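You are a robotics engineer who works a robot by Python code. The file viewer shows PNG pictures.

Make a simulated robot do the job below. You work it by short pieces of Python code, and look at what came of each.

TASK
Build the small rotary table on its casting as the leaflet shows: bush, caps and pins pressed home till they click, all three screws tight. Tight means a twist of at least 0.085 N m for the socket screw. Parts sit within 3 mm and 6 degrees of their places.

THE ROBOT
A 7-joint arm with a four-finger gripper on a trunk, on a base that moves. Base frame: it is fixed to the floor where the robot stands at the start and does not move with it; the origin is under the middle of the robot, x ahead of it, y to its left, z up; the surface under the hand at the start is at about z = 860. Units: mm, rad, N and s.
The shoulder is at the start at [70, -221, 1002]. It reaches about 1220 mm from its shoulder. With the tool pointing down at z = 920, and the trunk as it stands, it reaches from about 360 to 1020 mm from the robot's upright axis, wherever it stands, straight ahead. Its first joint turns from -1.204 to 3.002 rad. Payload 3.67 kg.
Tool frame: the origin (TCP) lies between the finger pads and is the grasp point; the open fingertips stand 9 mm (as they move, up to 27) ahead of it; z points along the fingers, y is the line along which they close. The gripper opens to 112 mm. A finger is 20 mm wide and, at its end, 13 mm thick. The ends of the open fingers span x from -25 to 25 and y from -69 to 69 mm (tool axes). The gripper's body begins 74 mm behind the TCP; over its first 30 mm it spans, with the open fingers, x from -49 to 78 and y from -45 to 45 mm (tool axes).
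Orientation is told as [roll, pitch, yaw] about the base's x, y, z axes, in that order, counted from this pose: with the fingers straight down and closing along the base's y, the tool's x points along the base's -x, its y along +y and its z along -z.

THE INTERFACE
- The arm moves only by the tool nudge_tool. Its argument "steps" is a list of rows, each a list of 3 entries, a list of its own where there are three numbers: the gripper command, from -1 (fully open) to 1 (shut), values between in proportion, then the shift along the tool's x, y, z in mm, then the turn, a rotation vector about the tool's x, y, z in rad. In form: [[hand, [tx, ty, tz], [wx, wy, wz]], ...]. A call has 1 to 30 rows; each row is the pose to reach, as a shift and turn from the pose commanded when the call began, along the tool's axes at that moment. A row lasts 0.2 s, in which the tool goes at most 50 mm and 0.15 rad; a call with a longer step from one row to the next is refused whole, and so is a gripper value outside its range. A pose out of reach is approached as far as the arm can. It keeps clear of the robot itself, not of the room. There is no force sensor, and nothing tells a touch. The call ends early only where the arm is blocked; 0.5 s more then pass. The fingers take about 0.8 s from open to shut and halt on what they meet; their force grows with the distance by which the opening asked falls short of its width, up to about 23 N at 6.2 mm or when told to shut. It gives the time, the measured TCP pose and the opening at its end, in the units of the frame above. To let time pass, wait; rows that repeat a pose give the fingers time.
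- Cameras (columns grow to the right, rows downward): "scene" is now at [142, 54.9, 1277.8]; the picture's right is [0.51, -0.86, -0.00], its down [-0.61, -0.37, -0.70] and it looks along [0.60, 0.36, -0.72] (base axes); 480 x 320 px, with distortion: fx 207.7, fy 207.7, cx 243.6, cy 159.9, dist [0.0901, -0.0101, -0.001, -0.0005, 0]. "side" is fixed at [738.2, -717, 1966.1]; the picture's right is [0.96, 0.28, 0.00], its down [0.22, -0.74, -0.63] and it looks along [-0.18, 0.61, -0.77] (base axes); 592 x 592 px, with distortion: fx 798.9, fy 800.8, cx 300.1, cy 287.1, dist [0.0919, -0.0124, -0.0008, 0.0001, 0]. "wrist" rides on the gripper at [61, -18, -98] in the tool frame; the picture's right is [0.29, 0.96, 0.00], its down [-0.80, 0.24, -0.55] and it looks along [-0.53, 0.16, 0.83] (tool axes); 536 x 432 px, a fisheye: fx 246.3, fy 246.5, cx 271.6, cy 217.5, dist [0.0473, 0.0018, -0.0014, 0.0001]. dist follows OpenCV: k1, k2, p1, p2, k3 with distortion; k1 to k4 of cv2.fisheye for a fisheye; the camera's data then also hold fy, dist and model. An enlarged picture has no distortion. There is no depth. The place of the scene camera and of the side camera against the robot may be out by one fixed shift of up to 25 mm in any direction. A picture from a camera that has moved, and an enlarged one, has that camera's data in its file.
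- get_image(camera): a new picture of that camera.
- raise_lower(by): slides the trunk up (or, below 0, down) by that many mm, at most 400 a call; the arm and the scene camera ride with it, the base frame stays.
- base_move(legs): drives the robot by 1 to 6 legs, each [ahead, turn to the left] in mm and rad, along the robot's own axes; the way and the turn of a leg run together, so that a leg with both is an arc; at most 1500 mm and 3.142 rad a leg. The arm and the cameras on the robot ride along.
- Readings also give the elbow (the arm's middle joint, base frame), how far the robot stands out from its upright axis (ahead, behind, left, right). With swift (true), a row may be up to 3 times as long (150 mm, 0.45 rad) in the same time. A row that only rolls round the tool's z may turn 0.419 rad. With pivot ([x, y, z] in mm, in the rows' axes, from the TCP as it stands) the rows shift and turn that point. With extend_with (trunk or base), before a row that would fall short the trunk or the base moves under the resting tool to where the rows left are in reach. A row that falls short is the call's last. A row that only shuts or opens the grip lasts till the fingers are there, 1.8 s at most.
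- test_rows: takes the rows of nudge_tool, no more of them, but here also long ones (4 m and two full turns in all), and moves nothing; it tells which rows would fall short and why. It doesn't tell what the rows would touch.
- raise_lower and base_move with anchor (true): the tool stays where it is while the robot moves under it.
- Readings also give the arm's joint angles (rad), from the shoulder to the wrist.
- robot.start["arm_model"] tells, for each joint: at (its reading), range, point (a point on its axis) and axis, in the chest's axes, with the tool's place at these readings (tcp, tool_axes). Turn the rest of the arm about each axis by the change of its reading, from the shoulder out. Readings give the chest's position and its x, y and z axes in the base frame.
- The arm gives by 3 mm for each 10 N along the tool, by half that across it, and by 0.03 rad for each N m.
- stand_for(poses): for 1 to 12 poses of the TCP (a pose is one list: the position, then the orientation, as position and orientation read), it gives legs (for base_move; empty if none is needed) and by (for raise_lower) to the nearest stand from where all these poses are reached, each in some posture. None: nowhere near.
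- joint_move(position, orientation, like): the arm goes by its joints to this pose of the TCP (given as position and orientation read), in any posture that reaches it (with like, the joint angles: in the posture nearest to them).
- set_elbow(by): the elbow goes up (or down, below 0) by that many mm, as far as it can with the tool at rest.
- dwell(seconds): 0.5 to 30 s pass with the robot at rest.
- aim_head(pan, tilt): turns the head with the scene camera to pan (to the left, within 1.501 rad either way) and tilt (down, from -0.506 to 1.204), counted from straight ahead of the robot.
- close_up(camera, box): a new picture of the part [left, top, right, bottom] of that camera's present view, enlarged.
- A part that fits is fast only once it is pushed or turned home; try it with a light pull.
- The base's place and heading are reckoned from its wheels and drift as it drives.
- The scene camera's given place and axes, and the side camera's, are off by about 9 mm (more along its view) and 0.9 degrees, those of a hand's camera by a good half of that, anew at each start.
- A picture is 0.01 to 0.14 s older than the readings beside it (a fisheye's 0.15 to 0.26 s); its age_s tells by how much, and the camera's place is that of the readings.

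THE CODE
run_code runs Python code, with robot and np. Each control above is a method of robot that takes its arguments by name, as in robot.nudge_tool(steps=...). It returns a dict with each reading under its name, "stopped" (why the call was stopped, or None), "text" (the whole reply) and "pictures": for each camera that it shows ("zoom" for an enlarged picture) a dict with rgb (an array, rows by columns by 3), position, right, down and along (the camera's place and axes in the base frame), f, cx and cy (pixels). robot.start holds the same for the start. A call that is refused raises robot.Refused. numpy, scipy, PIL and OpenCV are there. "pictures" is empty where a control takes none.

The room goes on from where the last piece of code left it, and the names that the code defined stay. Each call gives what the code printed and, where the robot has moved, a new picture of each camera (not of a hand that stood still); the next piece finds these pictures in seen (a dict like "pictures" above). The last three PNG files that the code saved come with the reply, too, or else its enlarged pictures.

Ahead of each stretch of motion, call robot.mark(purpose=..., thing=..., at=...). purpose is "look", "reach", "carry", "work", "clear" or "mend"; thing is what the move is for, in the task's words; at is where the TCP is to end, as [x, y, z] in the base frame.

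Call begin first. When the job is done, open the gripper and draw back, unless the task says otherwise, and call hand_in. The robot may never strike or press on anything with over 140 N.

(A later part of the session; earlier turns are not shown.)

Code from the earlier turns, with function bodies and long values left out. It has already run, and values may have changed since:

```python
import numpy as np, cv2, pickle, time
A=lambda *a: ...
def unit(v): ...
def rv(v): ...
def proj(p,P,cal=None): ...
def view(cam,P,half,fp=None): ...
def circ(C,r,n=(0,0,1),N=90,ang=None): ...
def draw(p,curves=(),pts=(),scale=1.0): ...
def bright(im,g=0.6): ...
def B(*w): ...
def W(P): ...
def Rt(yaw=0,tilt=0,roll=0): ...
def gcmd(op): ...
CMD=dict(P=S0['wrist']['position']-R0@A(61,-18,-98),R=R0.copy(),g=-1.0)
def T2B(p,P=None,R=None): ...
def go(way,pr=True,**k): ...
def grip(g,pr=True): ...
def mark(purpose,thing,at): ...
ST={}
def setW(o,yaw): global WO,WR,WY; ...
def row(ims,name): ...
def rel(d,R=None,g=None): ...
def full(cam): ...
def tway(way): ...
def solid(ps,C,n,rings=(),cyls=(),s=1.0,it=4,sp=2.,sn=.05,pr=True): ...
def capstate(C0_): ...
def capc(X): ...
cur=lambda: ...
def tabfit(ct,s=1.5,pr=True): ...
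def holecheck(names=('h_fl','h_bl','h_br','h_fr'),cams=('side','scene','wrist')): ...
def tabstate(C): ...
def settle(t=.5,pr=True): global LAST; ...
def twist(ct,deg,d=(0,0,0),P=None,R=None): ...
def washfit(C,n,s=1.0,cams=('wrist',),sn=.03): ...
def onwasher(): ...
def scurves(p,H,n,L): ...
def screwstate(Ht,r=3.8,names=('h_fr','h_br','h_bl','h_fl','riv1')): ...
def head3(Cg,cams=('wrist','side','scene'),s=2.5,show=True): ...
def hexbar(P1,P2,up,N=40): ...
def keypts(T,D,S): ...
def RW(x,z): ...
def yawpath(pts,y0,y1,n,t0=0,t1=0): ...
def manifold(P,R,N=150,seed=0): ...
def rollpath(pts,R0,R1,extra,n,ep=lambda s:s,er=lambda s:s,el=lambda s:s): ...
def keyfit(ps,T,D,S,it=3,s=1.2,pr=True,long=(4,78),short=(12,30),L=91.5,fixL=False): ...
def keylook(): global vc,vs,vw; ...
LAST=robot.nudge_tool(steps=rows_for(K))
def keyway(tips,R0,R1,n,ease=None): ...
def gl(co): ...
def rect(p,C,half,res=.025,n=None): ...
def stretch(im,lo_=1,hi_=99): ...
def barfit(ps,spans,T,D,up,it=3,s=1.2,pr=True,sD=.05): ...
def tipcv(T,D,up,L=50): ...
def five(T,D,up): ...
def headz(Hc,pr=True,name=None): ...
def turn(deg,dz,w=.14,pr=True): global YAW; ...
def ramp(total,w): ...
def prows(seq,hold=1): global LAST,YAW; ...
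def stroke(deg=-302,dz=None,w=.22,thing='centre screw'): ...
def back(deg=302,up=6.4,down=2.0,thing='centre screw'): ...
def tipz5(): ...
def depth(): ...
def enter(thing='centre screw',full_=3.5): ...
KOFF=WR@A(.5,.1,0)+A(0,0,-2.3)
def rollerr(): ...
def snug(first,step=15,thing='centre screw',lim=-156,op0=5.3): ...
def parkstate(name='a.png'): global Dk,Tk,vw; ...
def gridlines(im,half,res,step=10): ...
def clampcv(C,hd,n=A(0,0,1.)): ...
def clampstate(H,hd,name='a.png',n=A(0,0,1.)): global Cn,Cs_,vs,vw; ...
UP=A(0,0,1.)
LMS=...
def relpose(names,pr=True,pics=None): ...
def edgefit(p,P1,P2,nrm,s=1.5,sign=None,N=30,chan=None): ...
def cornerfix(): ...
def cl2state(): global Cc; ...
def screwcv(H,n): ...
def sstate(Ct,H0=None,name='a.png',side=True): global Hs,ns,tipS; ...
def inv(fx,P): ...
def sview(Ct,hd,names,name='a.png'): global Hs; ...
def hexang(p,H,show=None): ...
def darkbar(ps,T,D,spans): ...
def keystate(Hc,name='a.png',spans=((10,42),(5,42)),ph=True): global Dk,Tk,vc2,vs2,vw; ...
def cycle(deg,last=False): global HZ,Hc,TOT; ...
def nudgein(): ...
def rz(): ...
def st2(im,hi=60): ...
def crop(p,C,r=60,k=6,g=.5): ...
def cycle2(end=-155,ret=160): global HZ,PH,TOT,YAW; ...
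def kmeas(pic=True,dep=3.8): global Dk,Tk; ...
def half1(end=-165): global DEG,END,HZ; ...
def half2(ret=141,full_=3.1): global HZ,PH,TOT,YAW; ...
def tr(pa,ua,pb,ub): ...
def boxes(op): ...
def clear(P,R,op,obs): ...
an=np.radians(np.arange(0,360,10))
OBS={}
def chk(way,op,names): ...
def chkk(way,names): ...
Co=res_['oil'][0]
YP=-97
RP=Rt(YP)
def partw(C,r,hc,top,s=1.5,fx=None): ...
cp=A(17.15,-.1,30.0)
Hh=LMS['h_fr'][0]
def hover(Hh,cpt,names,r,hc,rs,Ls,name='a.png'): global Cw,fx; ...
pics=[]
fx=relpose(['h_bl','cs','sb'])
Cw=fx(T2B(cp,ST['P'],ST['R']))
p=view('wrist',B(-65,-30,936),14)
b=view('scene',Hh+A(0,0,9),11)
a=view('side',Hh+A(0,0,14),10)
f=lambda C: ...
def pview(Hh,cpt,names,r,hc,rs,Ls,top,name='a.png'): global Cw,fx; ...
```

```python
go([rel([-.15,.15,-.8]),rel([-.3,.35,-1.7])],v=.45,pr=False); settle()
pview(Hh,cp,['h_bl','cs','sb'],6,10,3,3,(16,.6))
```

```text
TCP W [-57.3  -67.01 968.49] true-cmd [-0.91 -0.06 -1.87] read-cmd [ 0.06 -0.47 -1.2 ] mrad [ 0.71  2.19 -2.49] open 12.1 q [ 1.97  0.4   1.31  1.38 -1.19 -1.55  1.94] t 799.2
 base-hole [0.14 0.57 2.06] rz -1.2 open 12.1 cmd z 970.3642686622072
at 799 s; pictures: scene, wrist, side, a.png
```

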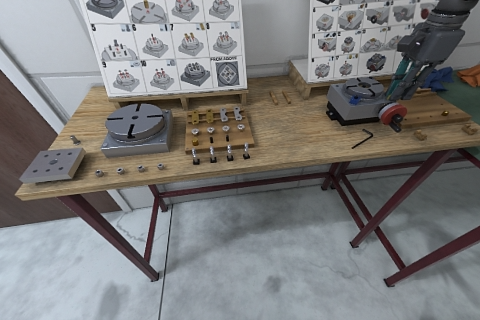

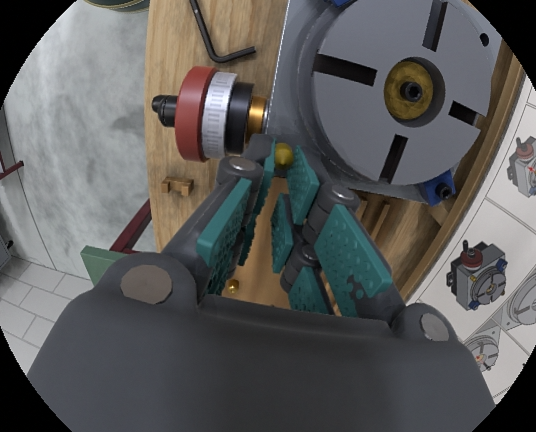

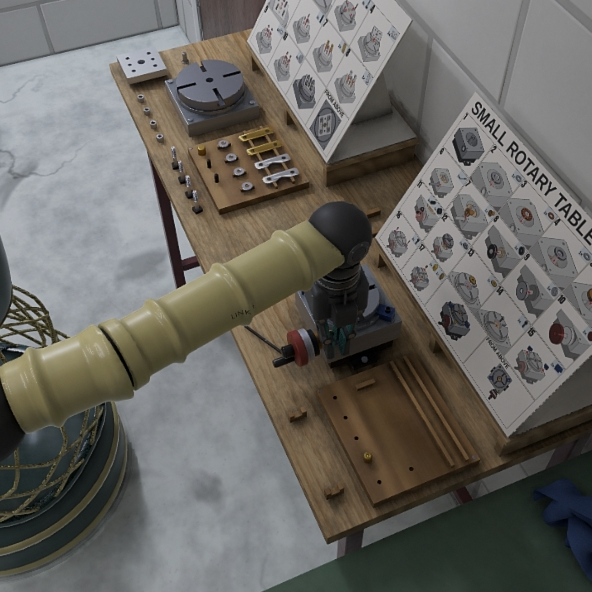

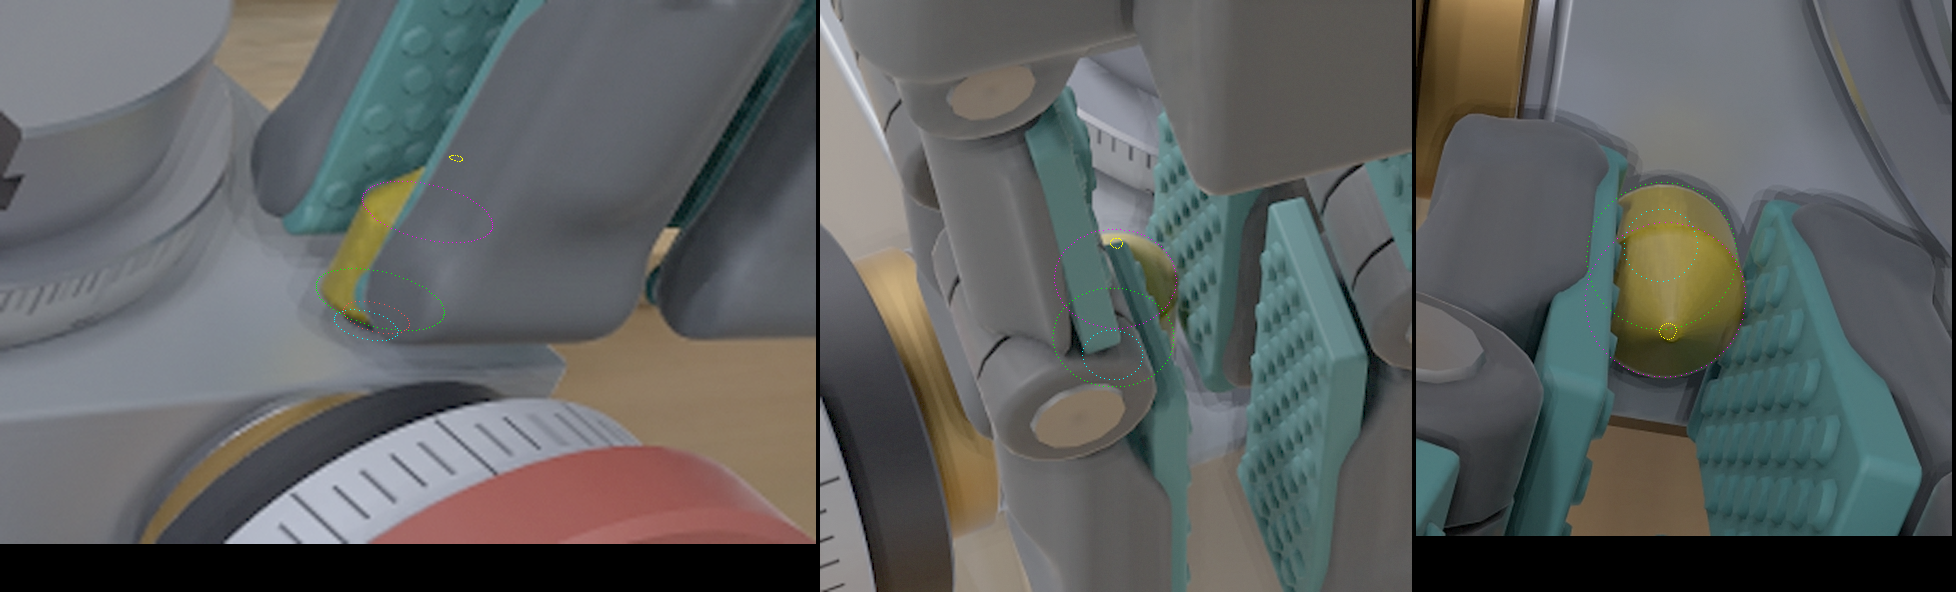

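```python
mark('work','pointer',CMD['P']+A(0,0,-7))
go([rel([0,-.1,-4.3])],v=.9,pr=False); settle()
pview(Hh,cp,['h_bl','cs','sb'],6,10,3,3,(16,.6),'b.png')
go([rel([0,0,-3.0])],v=.9,pr=False); settle()
pview(Hh,cp,['h_bl','cs','sb'],6,10,3,3,(16,.6))
```

```text
TCP W [-55.98 -66.5  967.14] true-cmd [0.42 0.55 1.08] read-cmd [ 0.42 -1.19  0.7 ] mrad [ 3.25  1.32 -2.66] open 12.1 q [ 1.97  0.4   1.3   1.38 -1.18 -1.54  1.93] t 801.0
 base-hole [0.3  0.65 1.07] rz 0.7 open 12.1 cmd z 966.0642686622073
TCP W [-58.7  -68.07 966.82] true-cmd [-2.31 -1.02  3.76] read-cmd [-0.55 -0.64  3.6 ] mrad [ 2.64 -2.65 -5.81] open 12.1 q [ 1.97  0.4   1.3   1.39 -1.18 -1.54  1.94] t 802.6
 base-hole [0.01 0.33 0.12] rz 3.6 open 12.1 cmd z 963.0642686622073
at 803 s; pictures: scene, wrist, side, b.png, a.png
```

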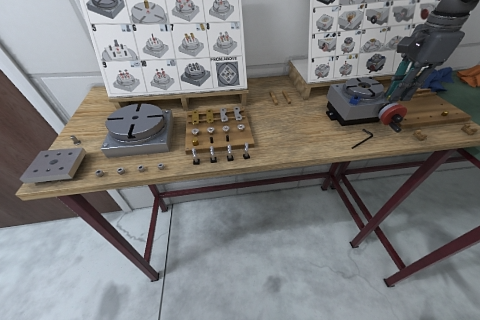

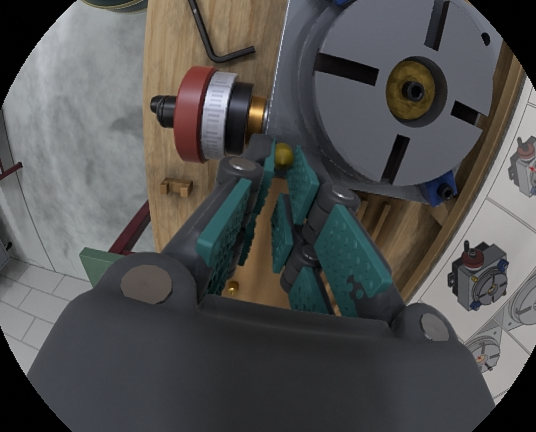

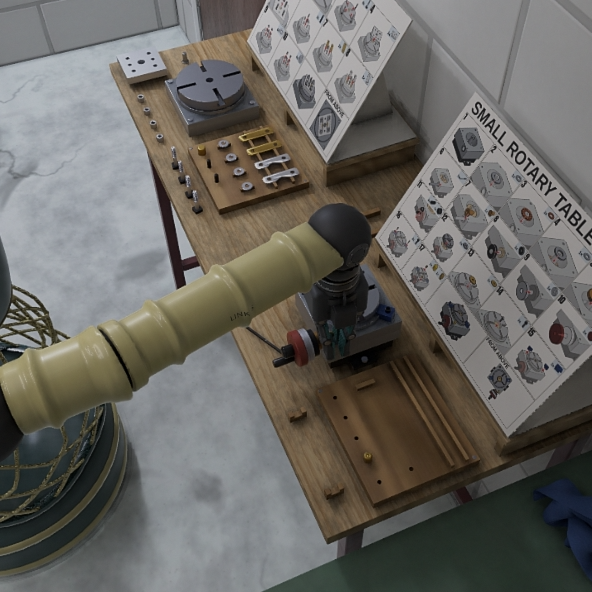

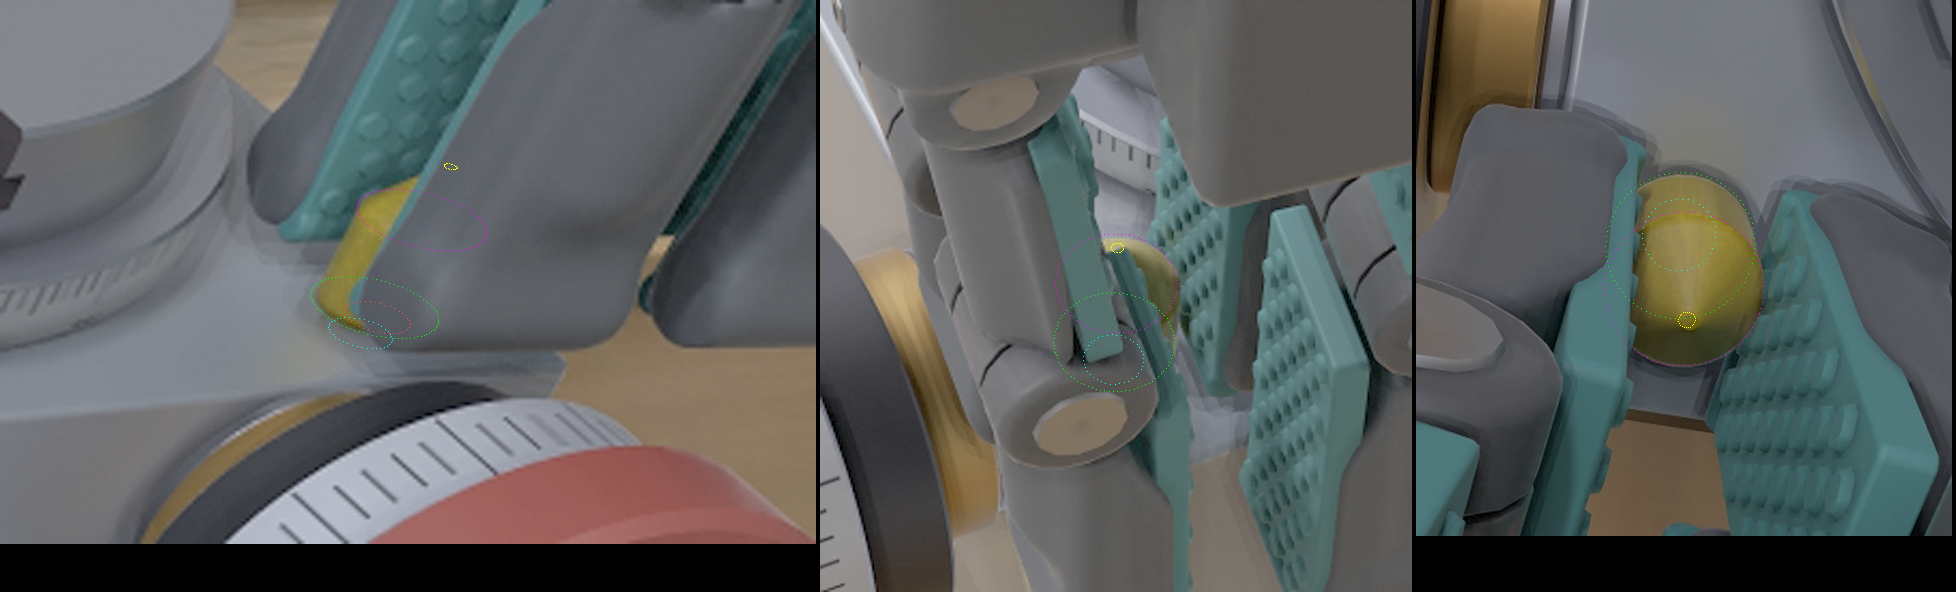

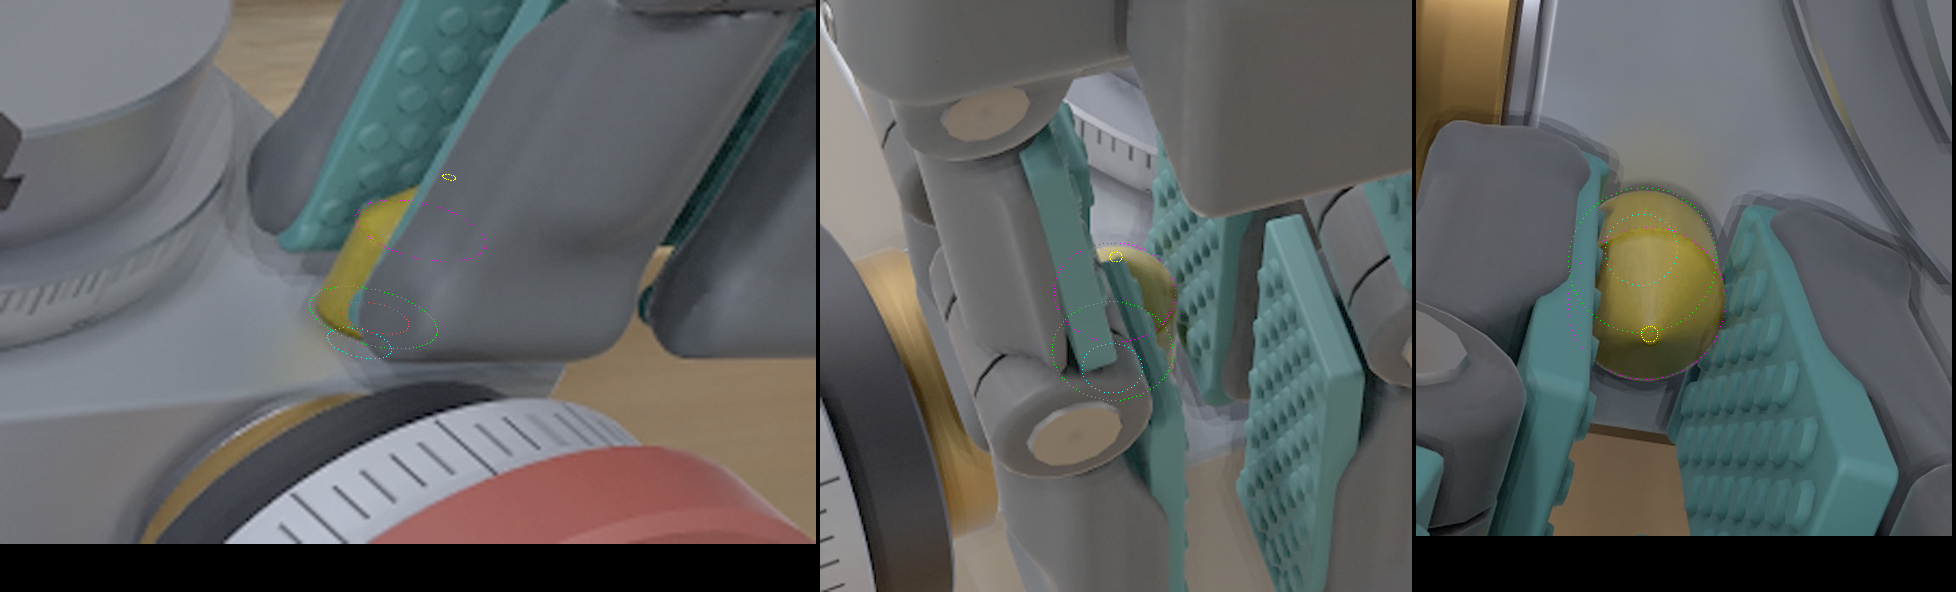

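```python
mark('work','pointer',CMD['P']+A(0,0,7.5))
go([rel([0,0,7.6])],v=2,pr=False); settle()
pview(Hh,cp,['h_bl','cs','sb'],6,10,3,3,(16,.6))
```

```text
TCP W [-56.77 -68.96 966.33] true-cmd [-0.38 -1.91 -4.34] read-cmd [-0.29 -0.47 -3.9 ] mrad [-3.13  3.   -3.02] open 12.1 q [ 1.98  0.39  1.3   1.39 -1.18 -1.54  1.93] t 804.4
 base-hole [ 0.56  0.32 -0.66] rz -3.9 open 12.1 cmd z 970.6642686622073
at 804 s; pictures: scene, wrist, side, a.png
```

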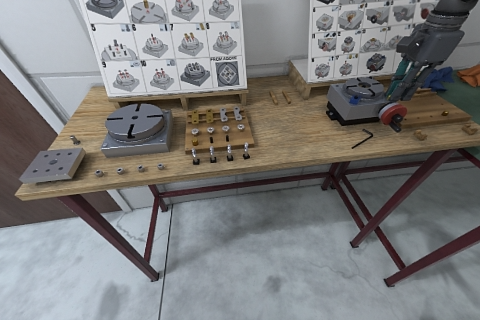

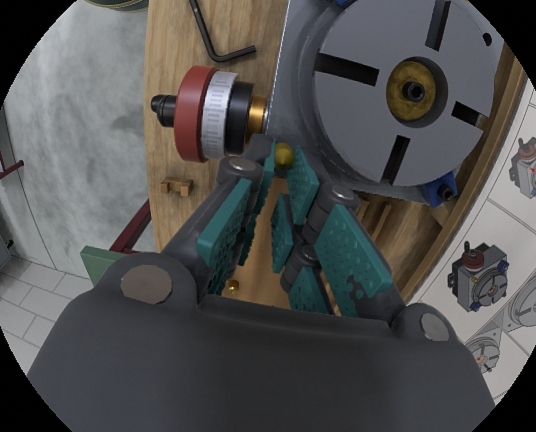

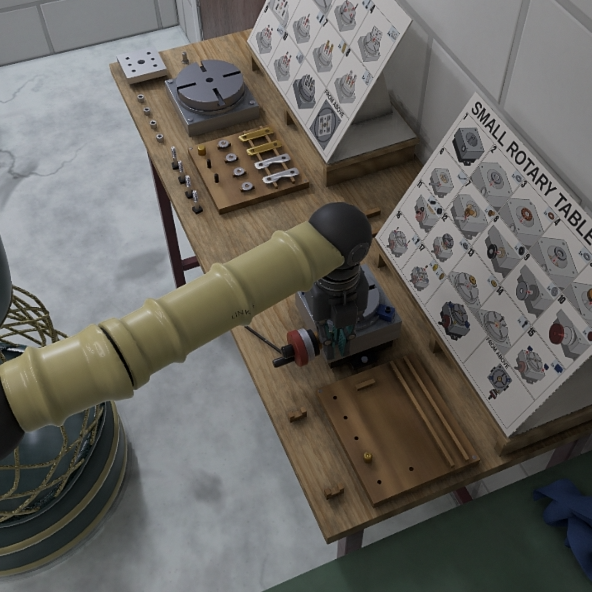

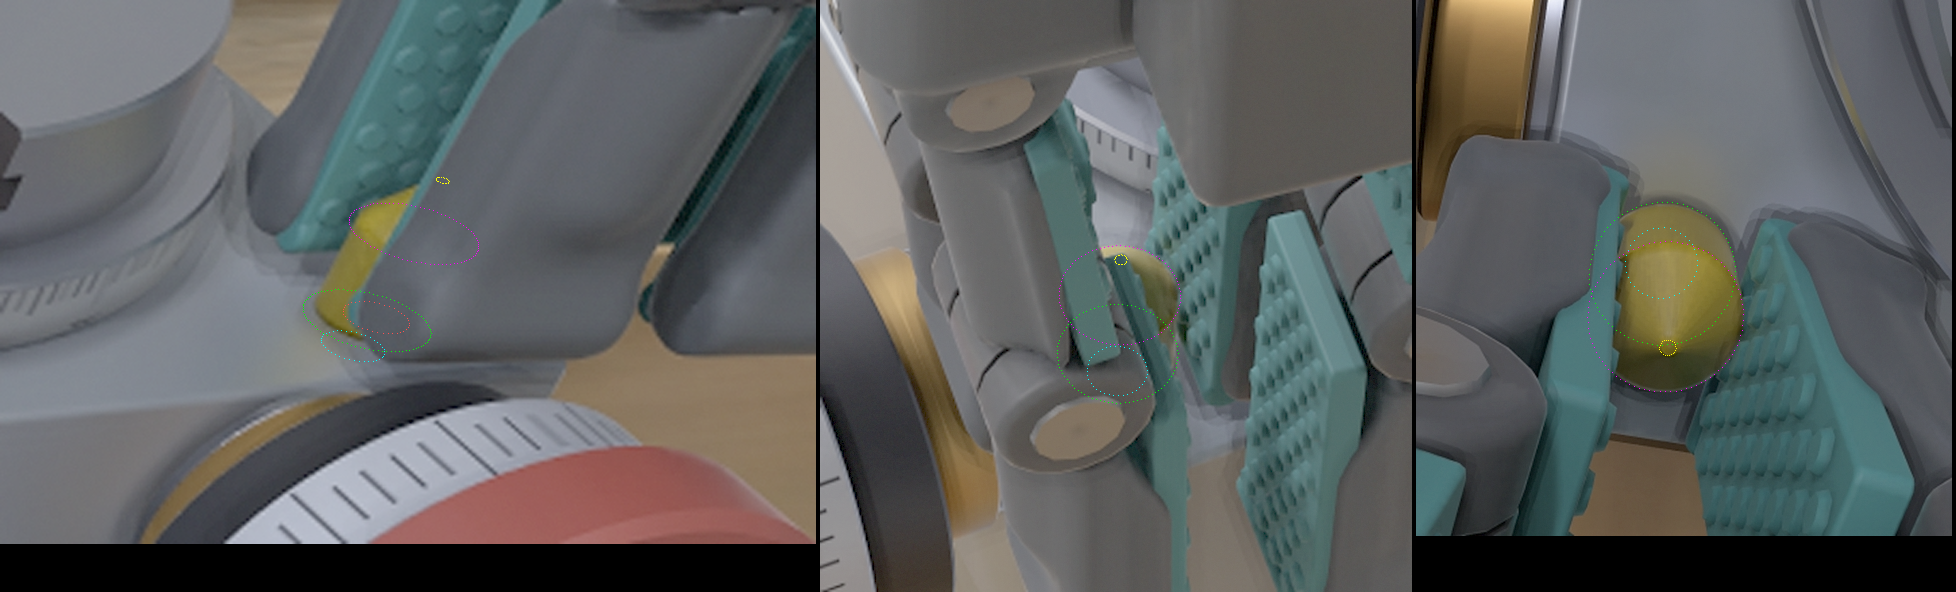

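```python
YO=45; RO=Rt(YO); co=A(17,0,29.2)
Pg=Co-RO@co-KOFF
P1=CMD['P']+A(0,0,24)
pts=[P1,P1+WR@A(0,-25,14),B(-58,-150,985),Pg+A(0,0,36),Pg+A(0,0,13)]
way=[(P,Rt(YP+(YO-YP)*np.clip((i-1)/18,0,1)),gcmd(16+min(1,i/8)*10)) for i,(P,R) in enumerate(yawpath(pts,YP,YO,22))]
OBS['ptr']=A([Hh+A(6*np.cos(a),6*np.sin(a),10) for a in an]+[Hh+A(0,0,16)])
chk([(P+KOFF,R) for P,R,g in way],24,['stack','table','cast','bench','ptr']); print(tway([(P1,RP)]+way))
mark('clear','pointer',P1)
go([rel([0,0,-2.0])],v=2,pr=False); grip(gcmd(15.6),pr=False); print(LAST['opening'])
go([(P1,RP)],v=10,pr=False)
mark('reach','oiler',Pg)
go(way,v=26,w=.145,pr=False); settle()
C2,im=partw(Co,6.5,10.5,(12.5,5))
a=view('side',Hh+A(0,0,7),14); b=view('scene',Hh+A(0,0,7),16)
cv=[circ(Hh,6,UP,90),circ(Hh+10*UP,6,UP,90),circ(Hh+16*UP,.6,UP,12)]
row([im,draw(dict(a,rgb=bright(a['rgb'],.7)),cv),draw(dict(b,rgb=bright(b['rgb'],.7)),cv,scale=1.6)],'a.png')
```

```text
stack 24.4 at 0 | table 16.0 at 0 | cast 16.1 at 0 | bench 15.2 at 21 | ptr 20.8 at 0 | 
every row is in reach
15.3
TCP W [ -63.83 -220.31  919.17] true-cmd [-0.33  0.17 -1.33] read-cmd [ 0.42  0.75 -2.54] mrad [ 3.75 -0.14 -6.62] open 25.6 q [ 1.79  0.46  1.45  1.16 -1.38 -1.63 -0.79] t 812.5
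 part by wrist [ -76.17 -232.05  876.  ] tool [17.15  0.2  43.13]
at 813 s; pictures: scene, wrist, side, a.png
```

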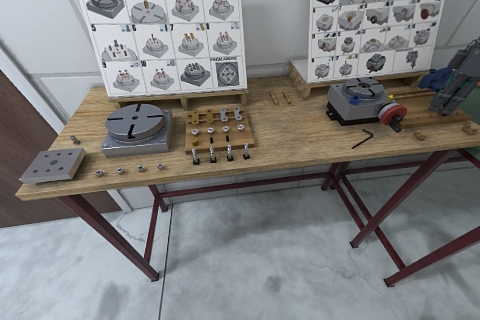

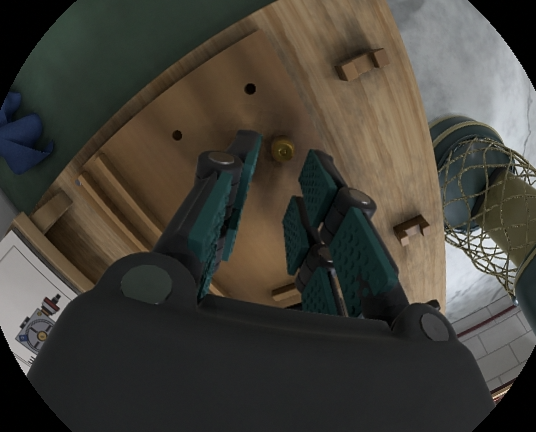

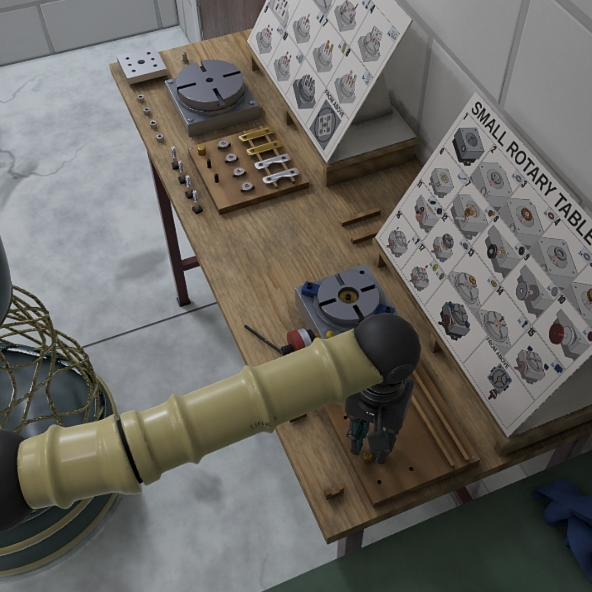

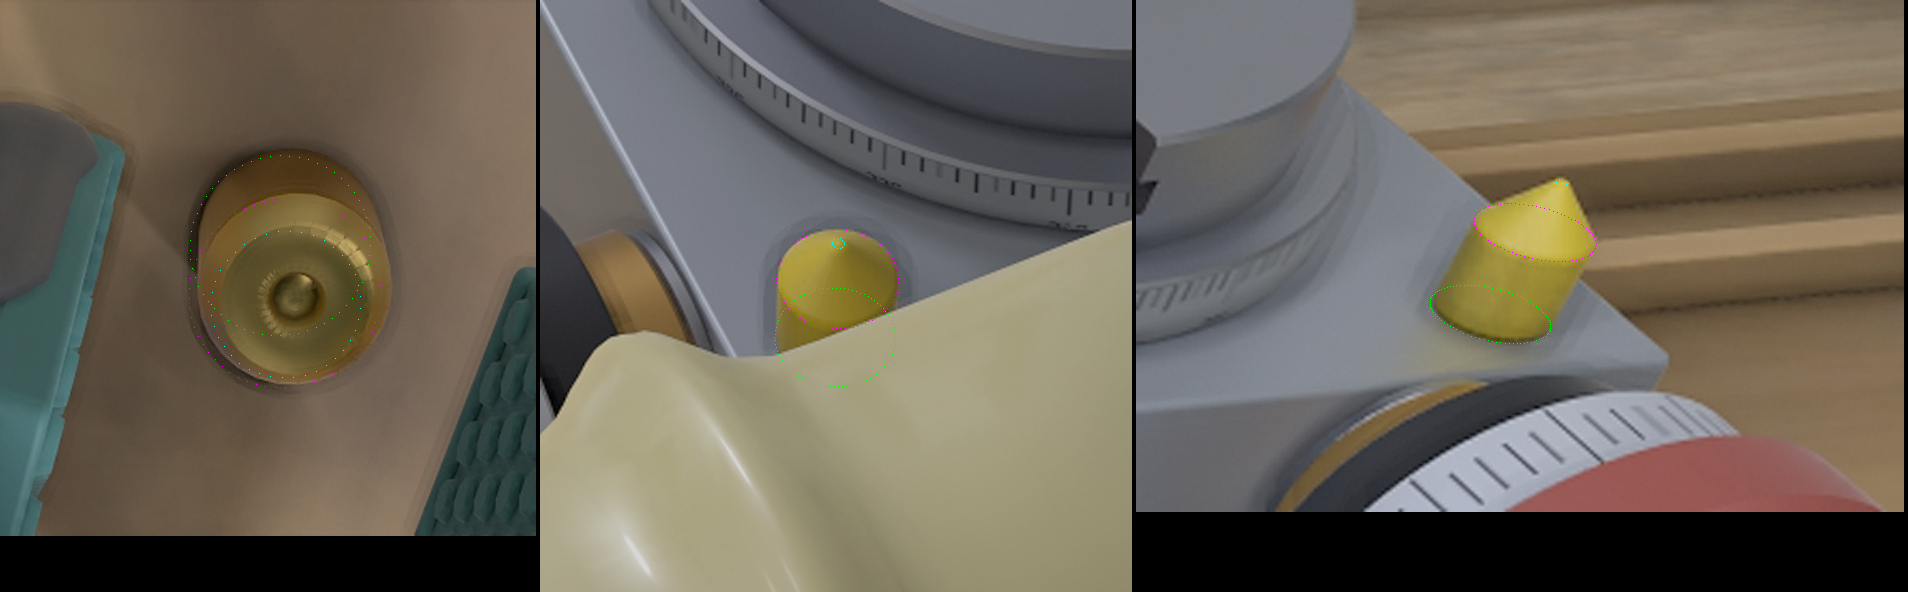

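```python
d=(CMD['R']@A(0.2,.4,13.6))@WR
mark('reach','oiler',CMD['P']+WR@d)
go([rel(d,None,gcmd(20))],v=5,pr=False); grip(1,pr=False); print(LAST['opening']); settle()
zo=W(ST['P'])[2]-876
mark('carry','oiler',CMD['P']+A(0,0,28))
go([rel([0,0,28])],v=5,pr=False); settle()
Cn=T2B(A(17.1,0,29.3),ST['P'],ST['R'])
w=view('wrist',Cn+A(0,0,5),14); b=view('scene',Cn-A(0,0,2),16); a=view('side',Cn,16)
C2,n2,E=solid([w],Cn,-ST['R'][:,2],rings=[(0,6.5,10.5,None),(0,6.5,0,None),(0,5,12.5,None)],s=.9,sn=.02,sp=1.)
co=(C2-ST['P'])@ST['R']; print(co,n2@ST['R']*1000,zo)
cv=[circ(C2,6.5,n2,60),circ(C2+10.5*n2,6.5,n2,60),circ(C2+12.5*n2,5,n2,40),circ(C2-8*n2,4,n2,30)]
row([draw(dict(w,rgb=bright(w['rgb'],.7)),cv),draw(dict(b,rgb=bright(b['rgb'],.6)),cv,scale=1.6),draw(dict(a,rgb=bright(a['rgb'],.6)),cv)],'a.png')
```

```text
13.0
TCP W [ -62.43 -220.68  904.79] true-cmd [ 1.5  -0.35 -2.11] read-cmd [ 0.29 -1.92 -2.34] mrad [  5.47   2.49 -10.19] open 13.0 q [ 1.78  0.47  1.44  1.17 -1.38 -1.61 -0.78] t 814.7
TCP W [ -64.22 -220.53  931.39] true-cmd [-0.3  -0.19 -3.51] read-cmd [ 0.35  0.5  -3.64] mrad [ 4.96  1.44 -5.57] open 13.0 q [ 1.81  0.46  1.45  1.15 -1.37 -1.64 -0.79] t 816.9
  solid W [ -76.04 -232.06  903.6 ] n [ -1.73  15.31 999.88] inl 0.62
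[16.58 -0.02 27.76] [ -12.02   16.63 -999.79] 28.789247190453693
at 817 s; pictures: scene, wrist, side, a.png
```

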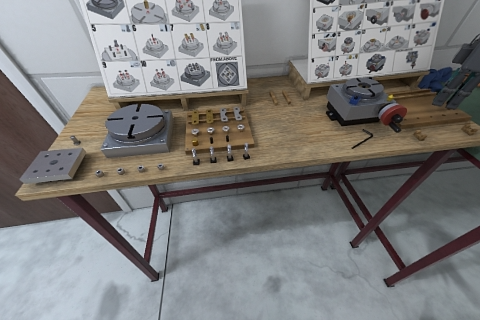

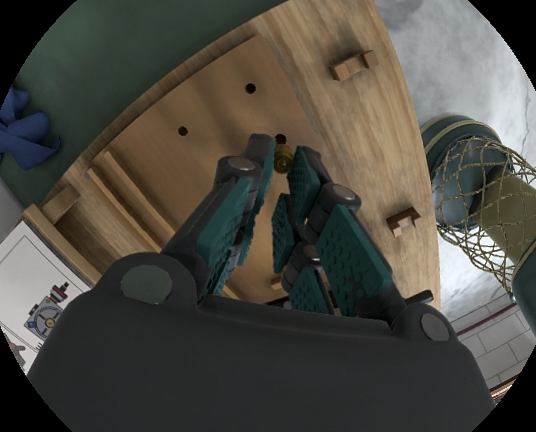

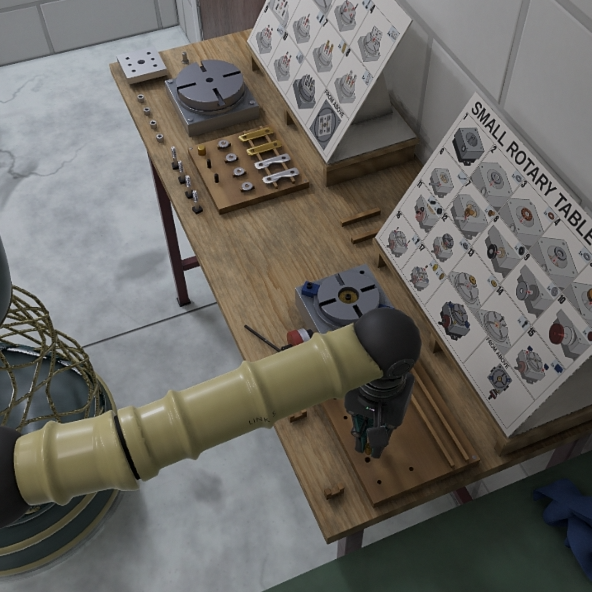

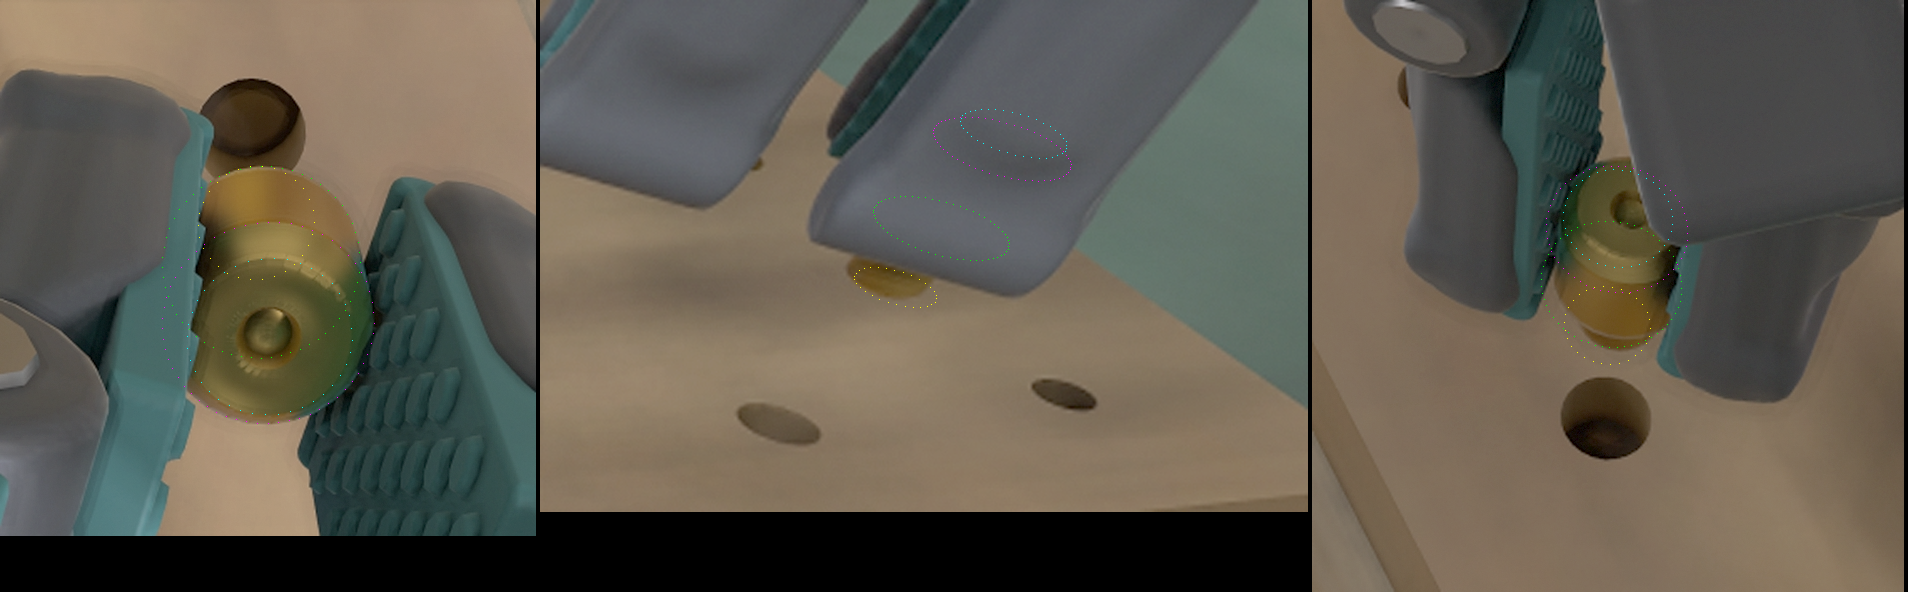

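```python
co=A(16.25,.1,28.7); Ho=LMS['h_bl'][0]
Ph=Ho+A(0,0,11.5)-RO@co-KOFF
pts=[CMD['P'],B(-52,-165,985),B(-25,-80,1012),B(35,35,1012),Ph+WR@A(-3,-3,20),Ph+A(0,0,9),Ph]
way=[(P,RO) for P,R in yawpath(pts,YO,YO,24)]
chk([(P+KOFF,R) for P,R in way]+[(Ph+KOFF-A(0,0,11.5),RO)],13,['stack','table','ptr'])
KP=A([co+A(0,0,8),co]); chkk([(P+KOFF,R) for P,R in way[:-4]],['cast','table','ptr'])
print(tway(way))
mark('carry','oiler',Ph-A(0,0,11.5))
go(way,v=26,pr=False); settle()
pics=[]
for k in ['cs','sb','sf','h_bl']:
    print(k,proj(full('wrist'),LMS[k][0][None]))
Cn=T2B(co,ST['P'],ST['R']); f=lambda C:[circ(C,6.5,UP,90),circ(C+10.5*UP,6.5,UP,90),circ(C-8*UP,4,UP,40),circ(C+12.5*UP,5,UP,40)]
b=view('scene',Ho+A(0,0,10),15); a=view('side',Ho+A(0,0,10),12); w=view('wrist',Ho+A(0,0,9),20); cv=f(Cn)+[circ(Ho,4.1,UP,50)]
print((Cn-Ho)@WR)
row([draw(dict(b,rgb=bright(b['rgb'],.6)),cv,scale=1.6),draw(dict(a,rgb=bright(a['rgb'],.5)),cv),draw(dict(w,rgb=bright(w['rgb'],.7)),cv)],'a.png')
```

```text
stack 54.1 at 12 | table 7.3 at 24 | ptr 34.4 at 12 | 
key cast 12.2 at 16 | key table 12.4 at 14 | key ptr 37.0 at 12 | 
every row is in reach
TCP W [ 61.61  60.64 975.59] true-cmd [ 0.51 -0.68 -2.9 ] read-cmd [ 0.48  0.44 -2.52] mrad [ 4.71  1.19 -6.66] open 13.0 q [ 1.86  0.1   1.49  1.12 -1.29 -1.65 -0.45] t 821.2
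cs [[329.13  24.35]]
sb [[185.27  -9.15]]
sf [[442.71  82.34]]
h_bl [[281.28 150.14]]
[-0.1  -0.57 10.86]
at 821 s; pictures: scene, wrist, side, a.png
```

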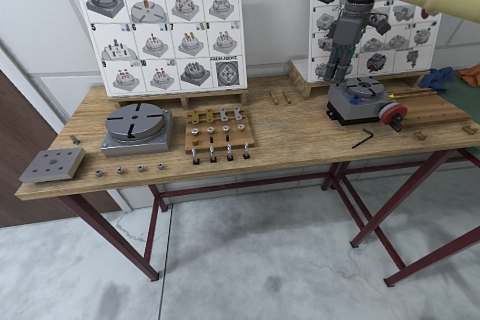

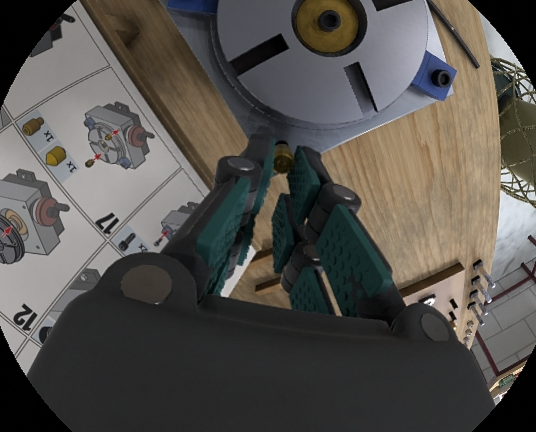

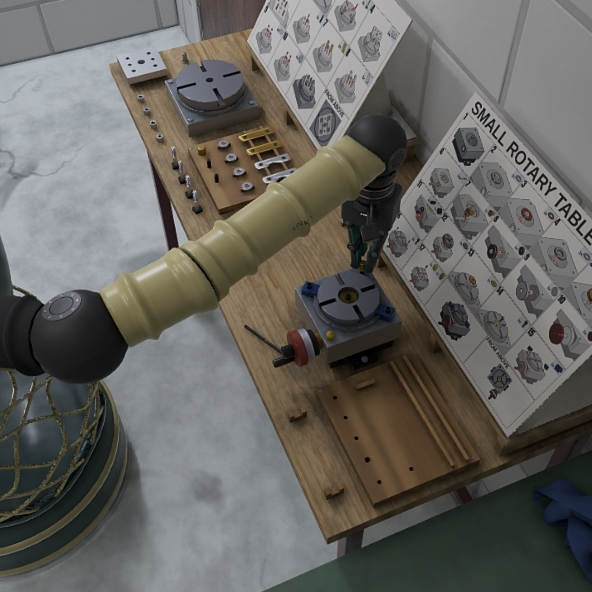

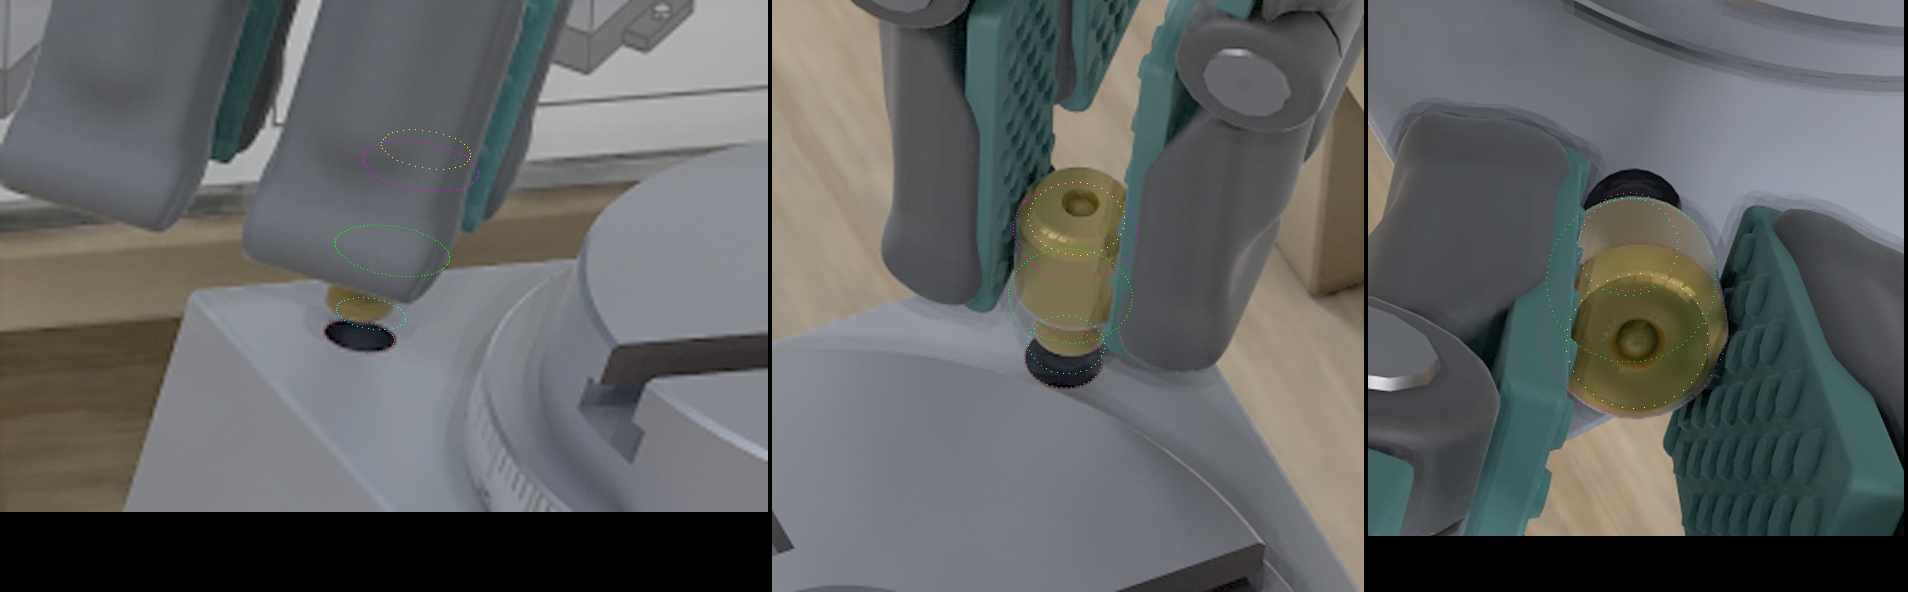

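```python
def ofit(C0,name='a.png',stem=True):
    b=view('scene',Ho+A(0,0,5),11); a=view('side',Ho+A(0,0,10),11); w=view('wrist',Ho+A(0,0,7),16)
    C,n,E=solid([a,b],C0,UP,rings=[(0,5,12.5,None),(0,1.9,12.5,None)],cyls=[(0,1,9.5,6.5,(-1,1))]+([(0,-7,-3,4),(1,-7.2,-5,4)] if stem else []),s=.9,sn=.004,sp=1.5,it=5,pr=False)
    print(' fixed cams: base-hole',(C-Ho)@WR,'rz',round(rz(),2),'cmd z',round(W(CMD['P'])[2],2))
    f=lambda C:[circ(C,6.5,UP,90),circ(C+10.5*UP,6.5,UP,90),circ(C-8*UP,4,UP,40),circ(C+12.5*UP,5,UP,40)]
    cv=f(C)+[circ(Ho,4.1,UP,50)]
    row([draw(dict(b,rgb=bright(b['rgb'],.6)),cv,scale=1.6),draw(dict(a,rgb=bright(a['rgb'],.6)),cv),draw(dict(w,rgb=bright(w['rgb'],.7)),f(T2B(co,ST['P'],ST['R'])))],name)
    return C
fx=relpose(['cs','sf']); Cw=fx(T2B(co,ST['P'],ST['R'])); print('wrist',(Cw-Ho)@WR)
w=view('wrist',Ho,9); Hi=inv(fx,Ho); u=unit(ST['R'][:,0]*A(1,1,0))
for ang in (-40,-20,0,20,40):
    d=rv([0,0,np.radians(ang)])@u; t=np.cross(UP,d)
    print(ang,round(edgefit(w,Hi+d*4.1-t*.3,Hi+d*4.1+t*.3,d,s=1.2,sign=1,N=5),2),end='; ')
C=ofit(Cw)
```

```text
cs [-1.34 -1.53  0.  ] 4.89 0.016
   sf [-1.82 -1.19  0.  ] 3.31 0.011
   corr [ 0.85  1.27 -0.89] [ 1.23 -2.   -1.25] res 0.1
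wrist [ 1.06  0.84 10.06]
-40 0.12; -20 0.2; 0 0.28; 20 0.32; 40 0.36;  fixed cams: base-hole [ 0.95  0.67 11.57] rz -2.52 cmd z 978.48
at 821 s; pictures: a.png
```

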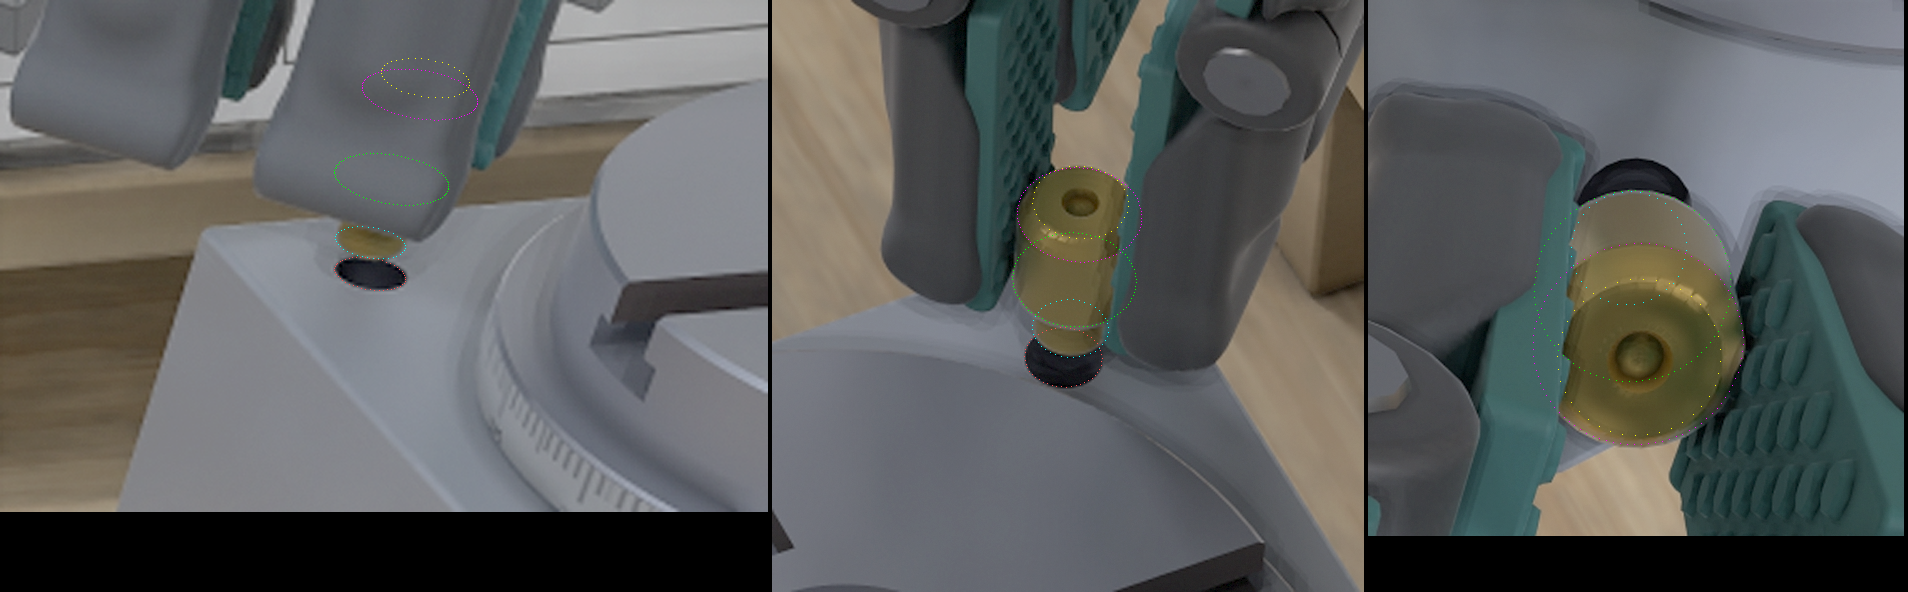

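```python
mark('carry','oiler',CMD['P']+A(0,0,-11.5))
go([rel([-.45,-.3,-1.4]),rel([-.45,-.3,-2.9])],v=.8,pr=False); settle()
C=ofit(Ho+A(0,0,8.7))
```

```text
TCP W [ 62.33  60.41 972.85] true-cmd [ 1.68 -0.61 -2.74] read-cmd [ 2.26 -0.63 -2.42] mrad [ 4.09  1.35 -9.38] open 13.0 q [ 1.86  0.1   1.49  1.13 -1.29 -1.65 -0.45] t 822.7
 fixed cams: base-hole [0.79 0.22 9.3 ] rz -2.42 cmd z 975.58
at 823 s; pictures: scene, wrist, side, a.png
```

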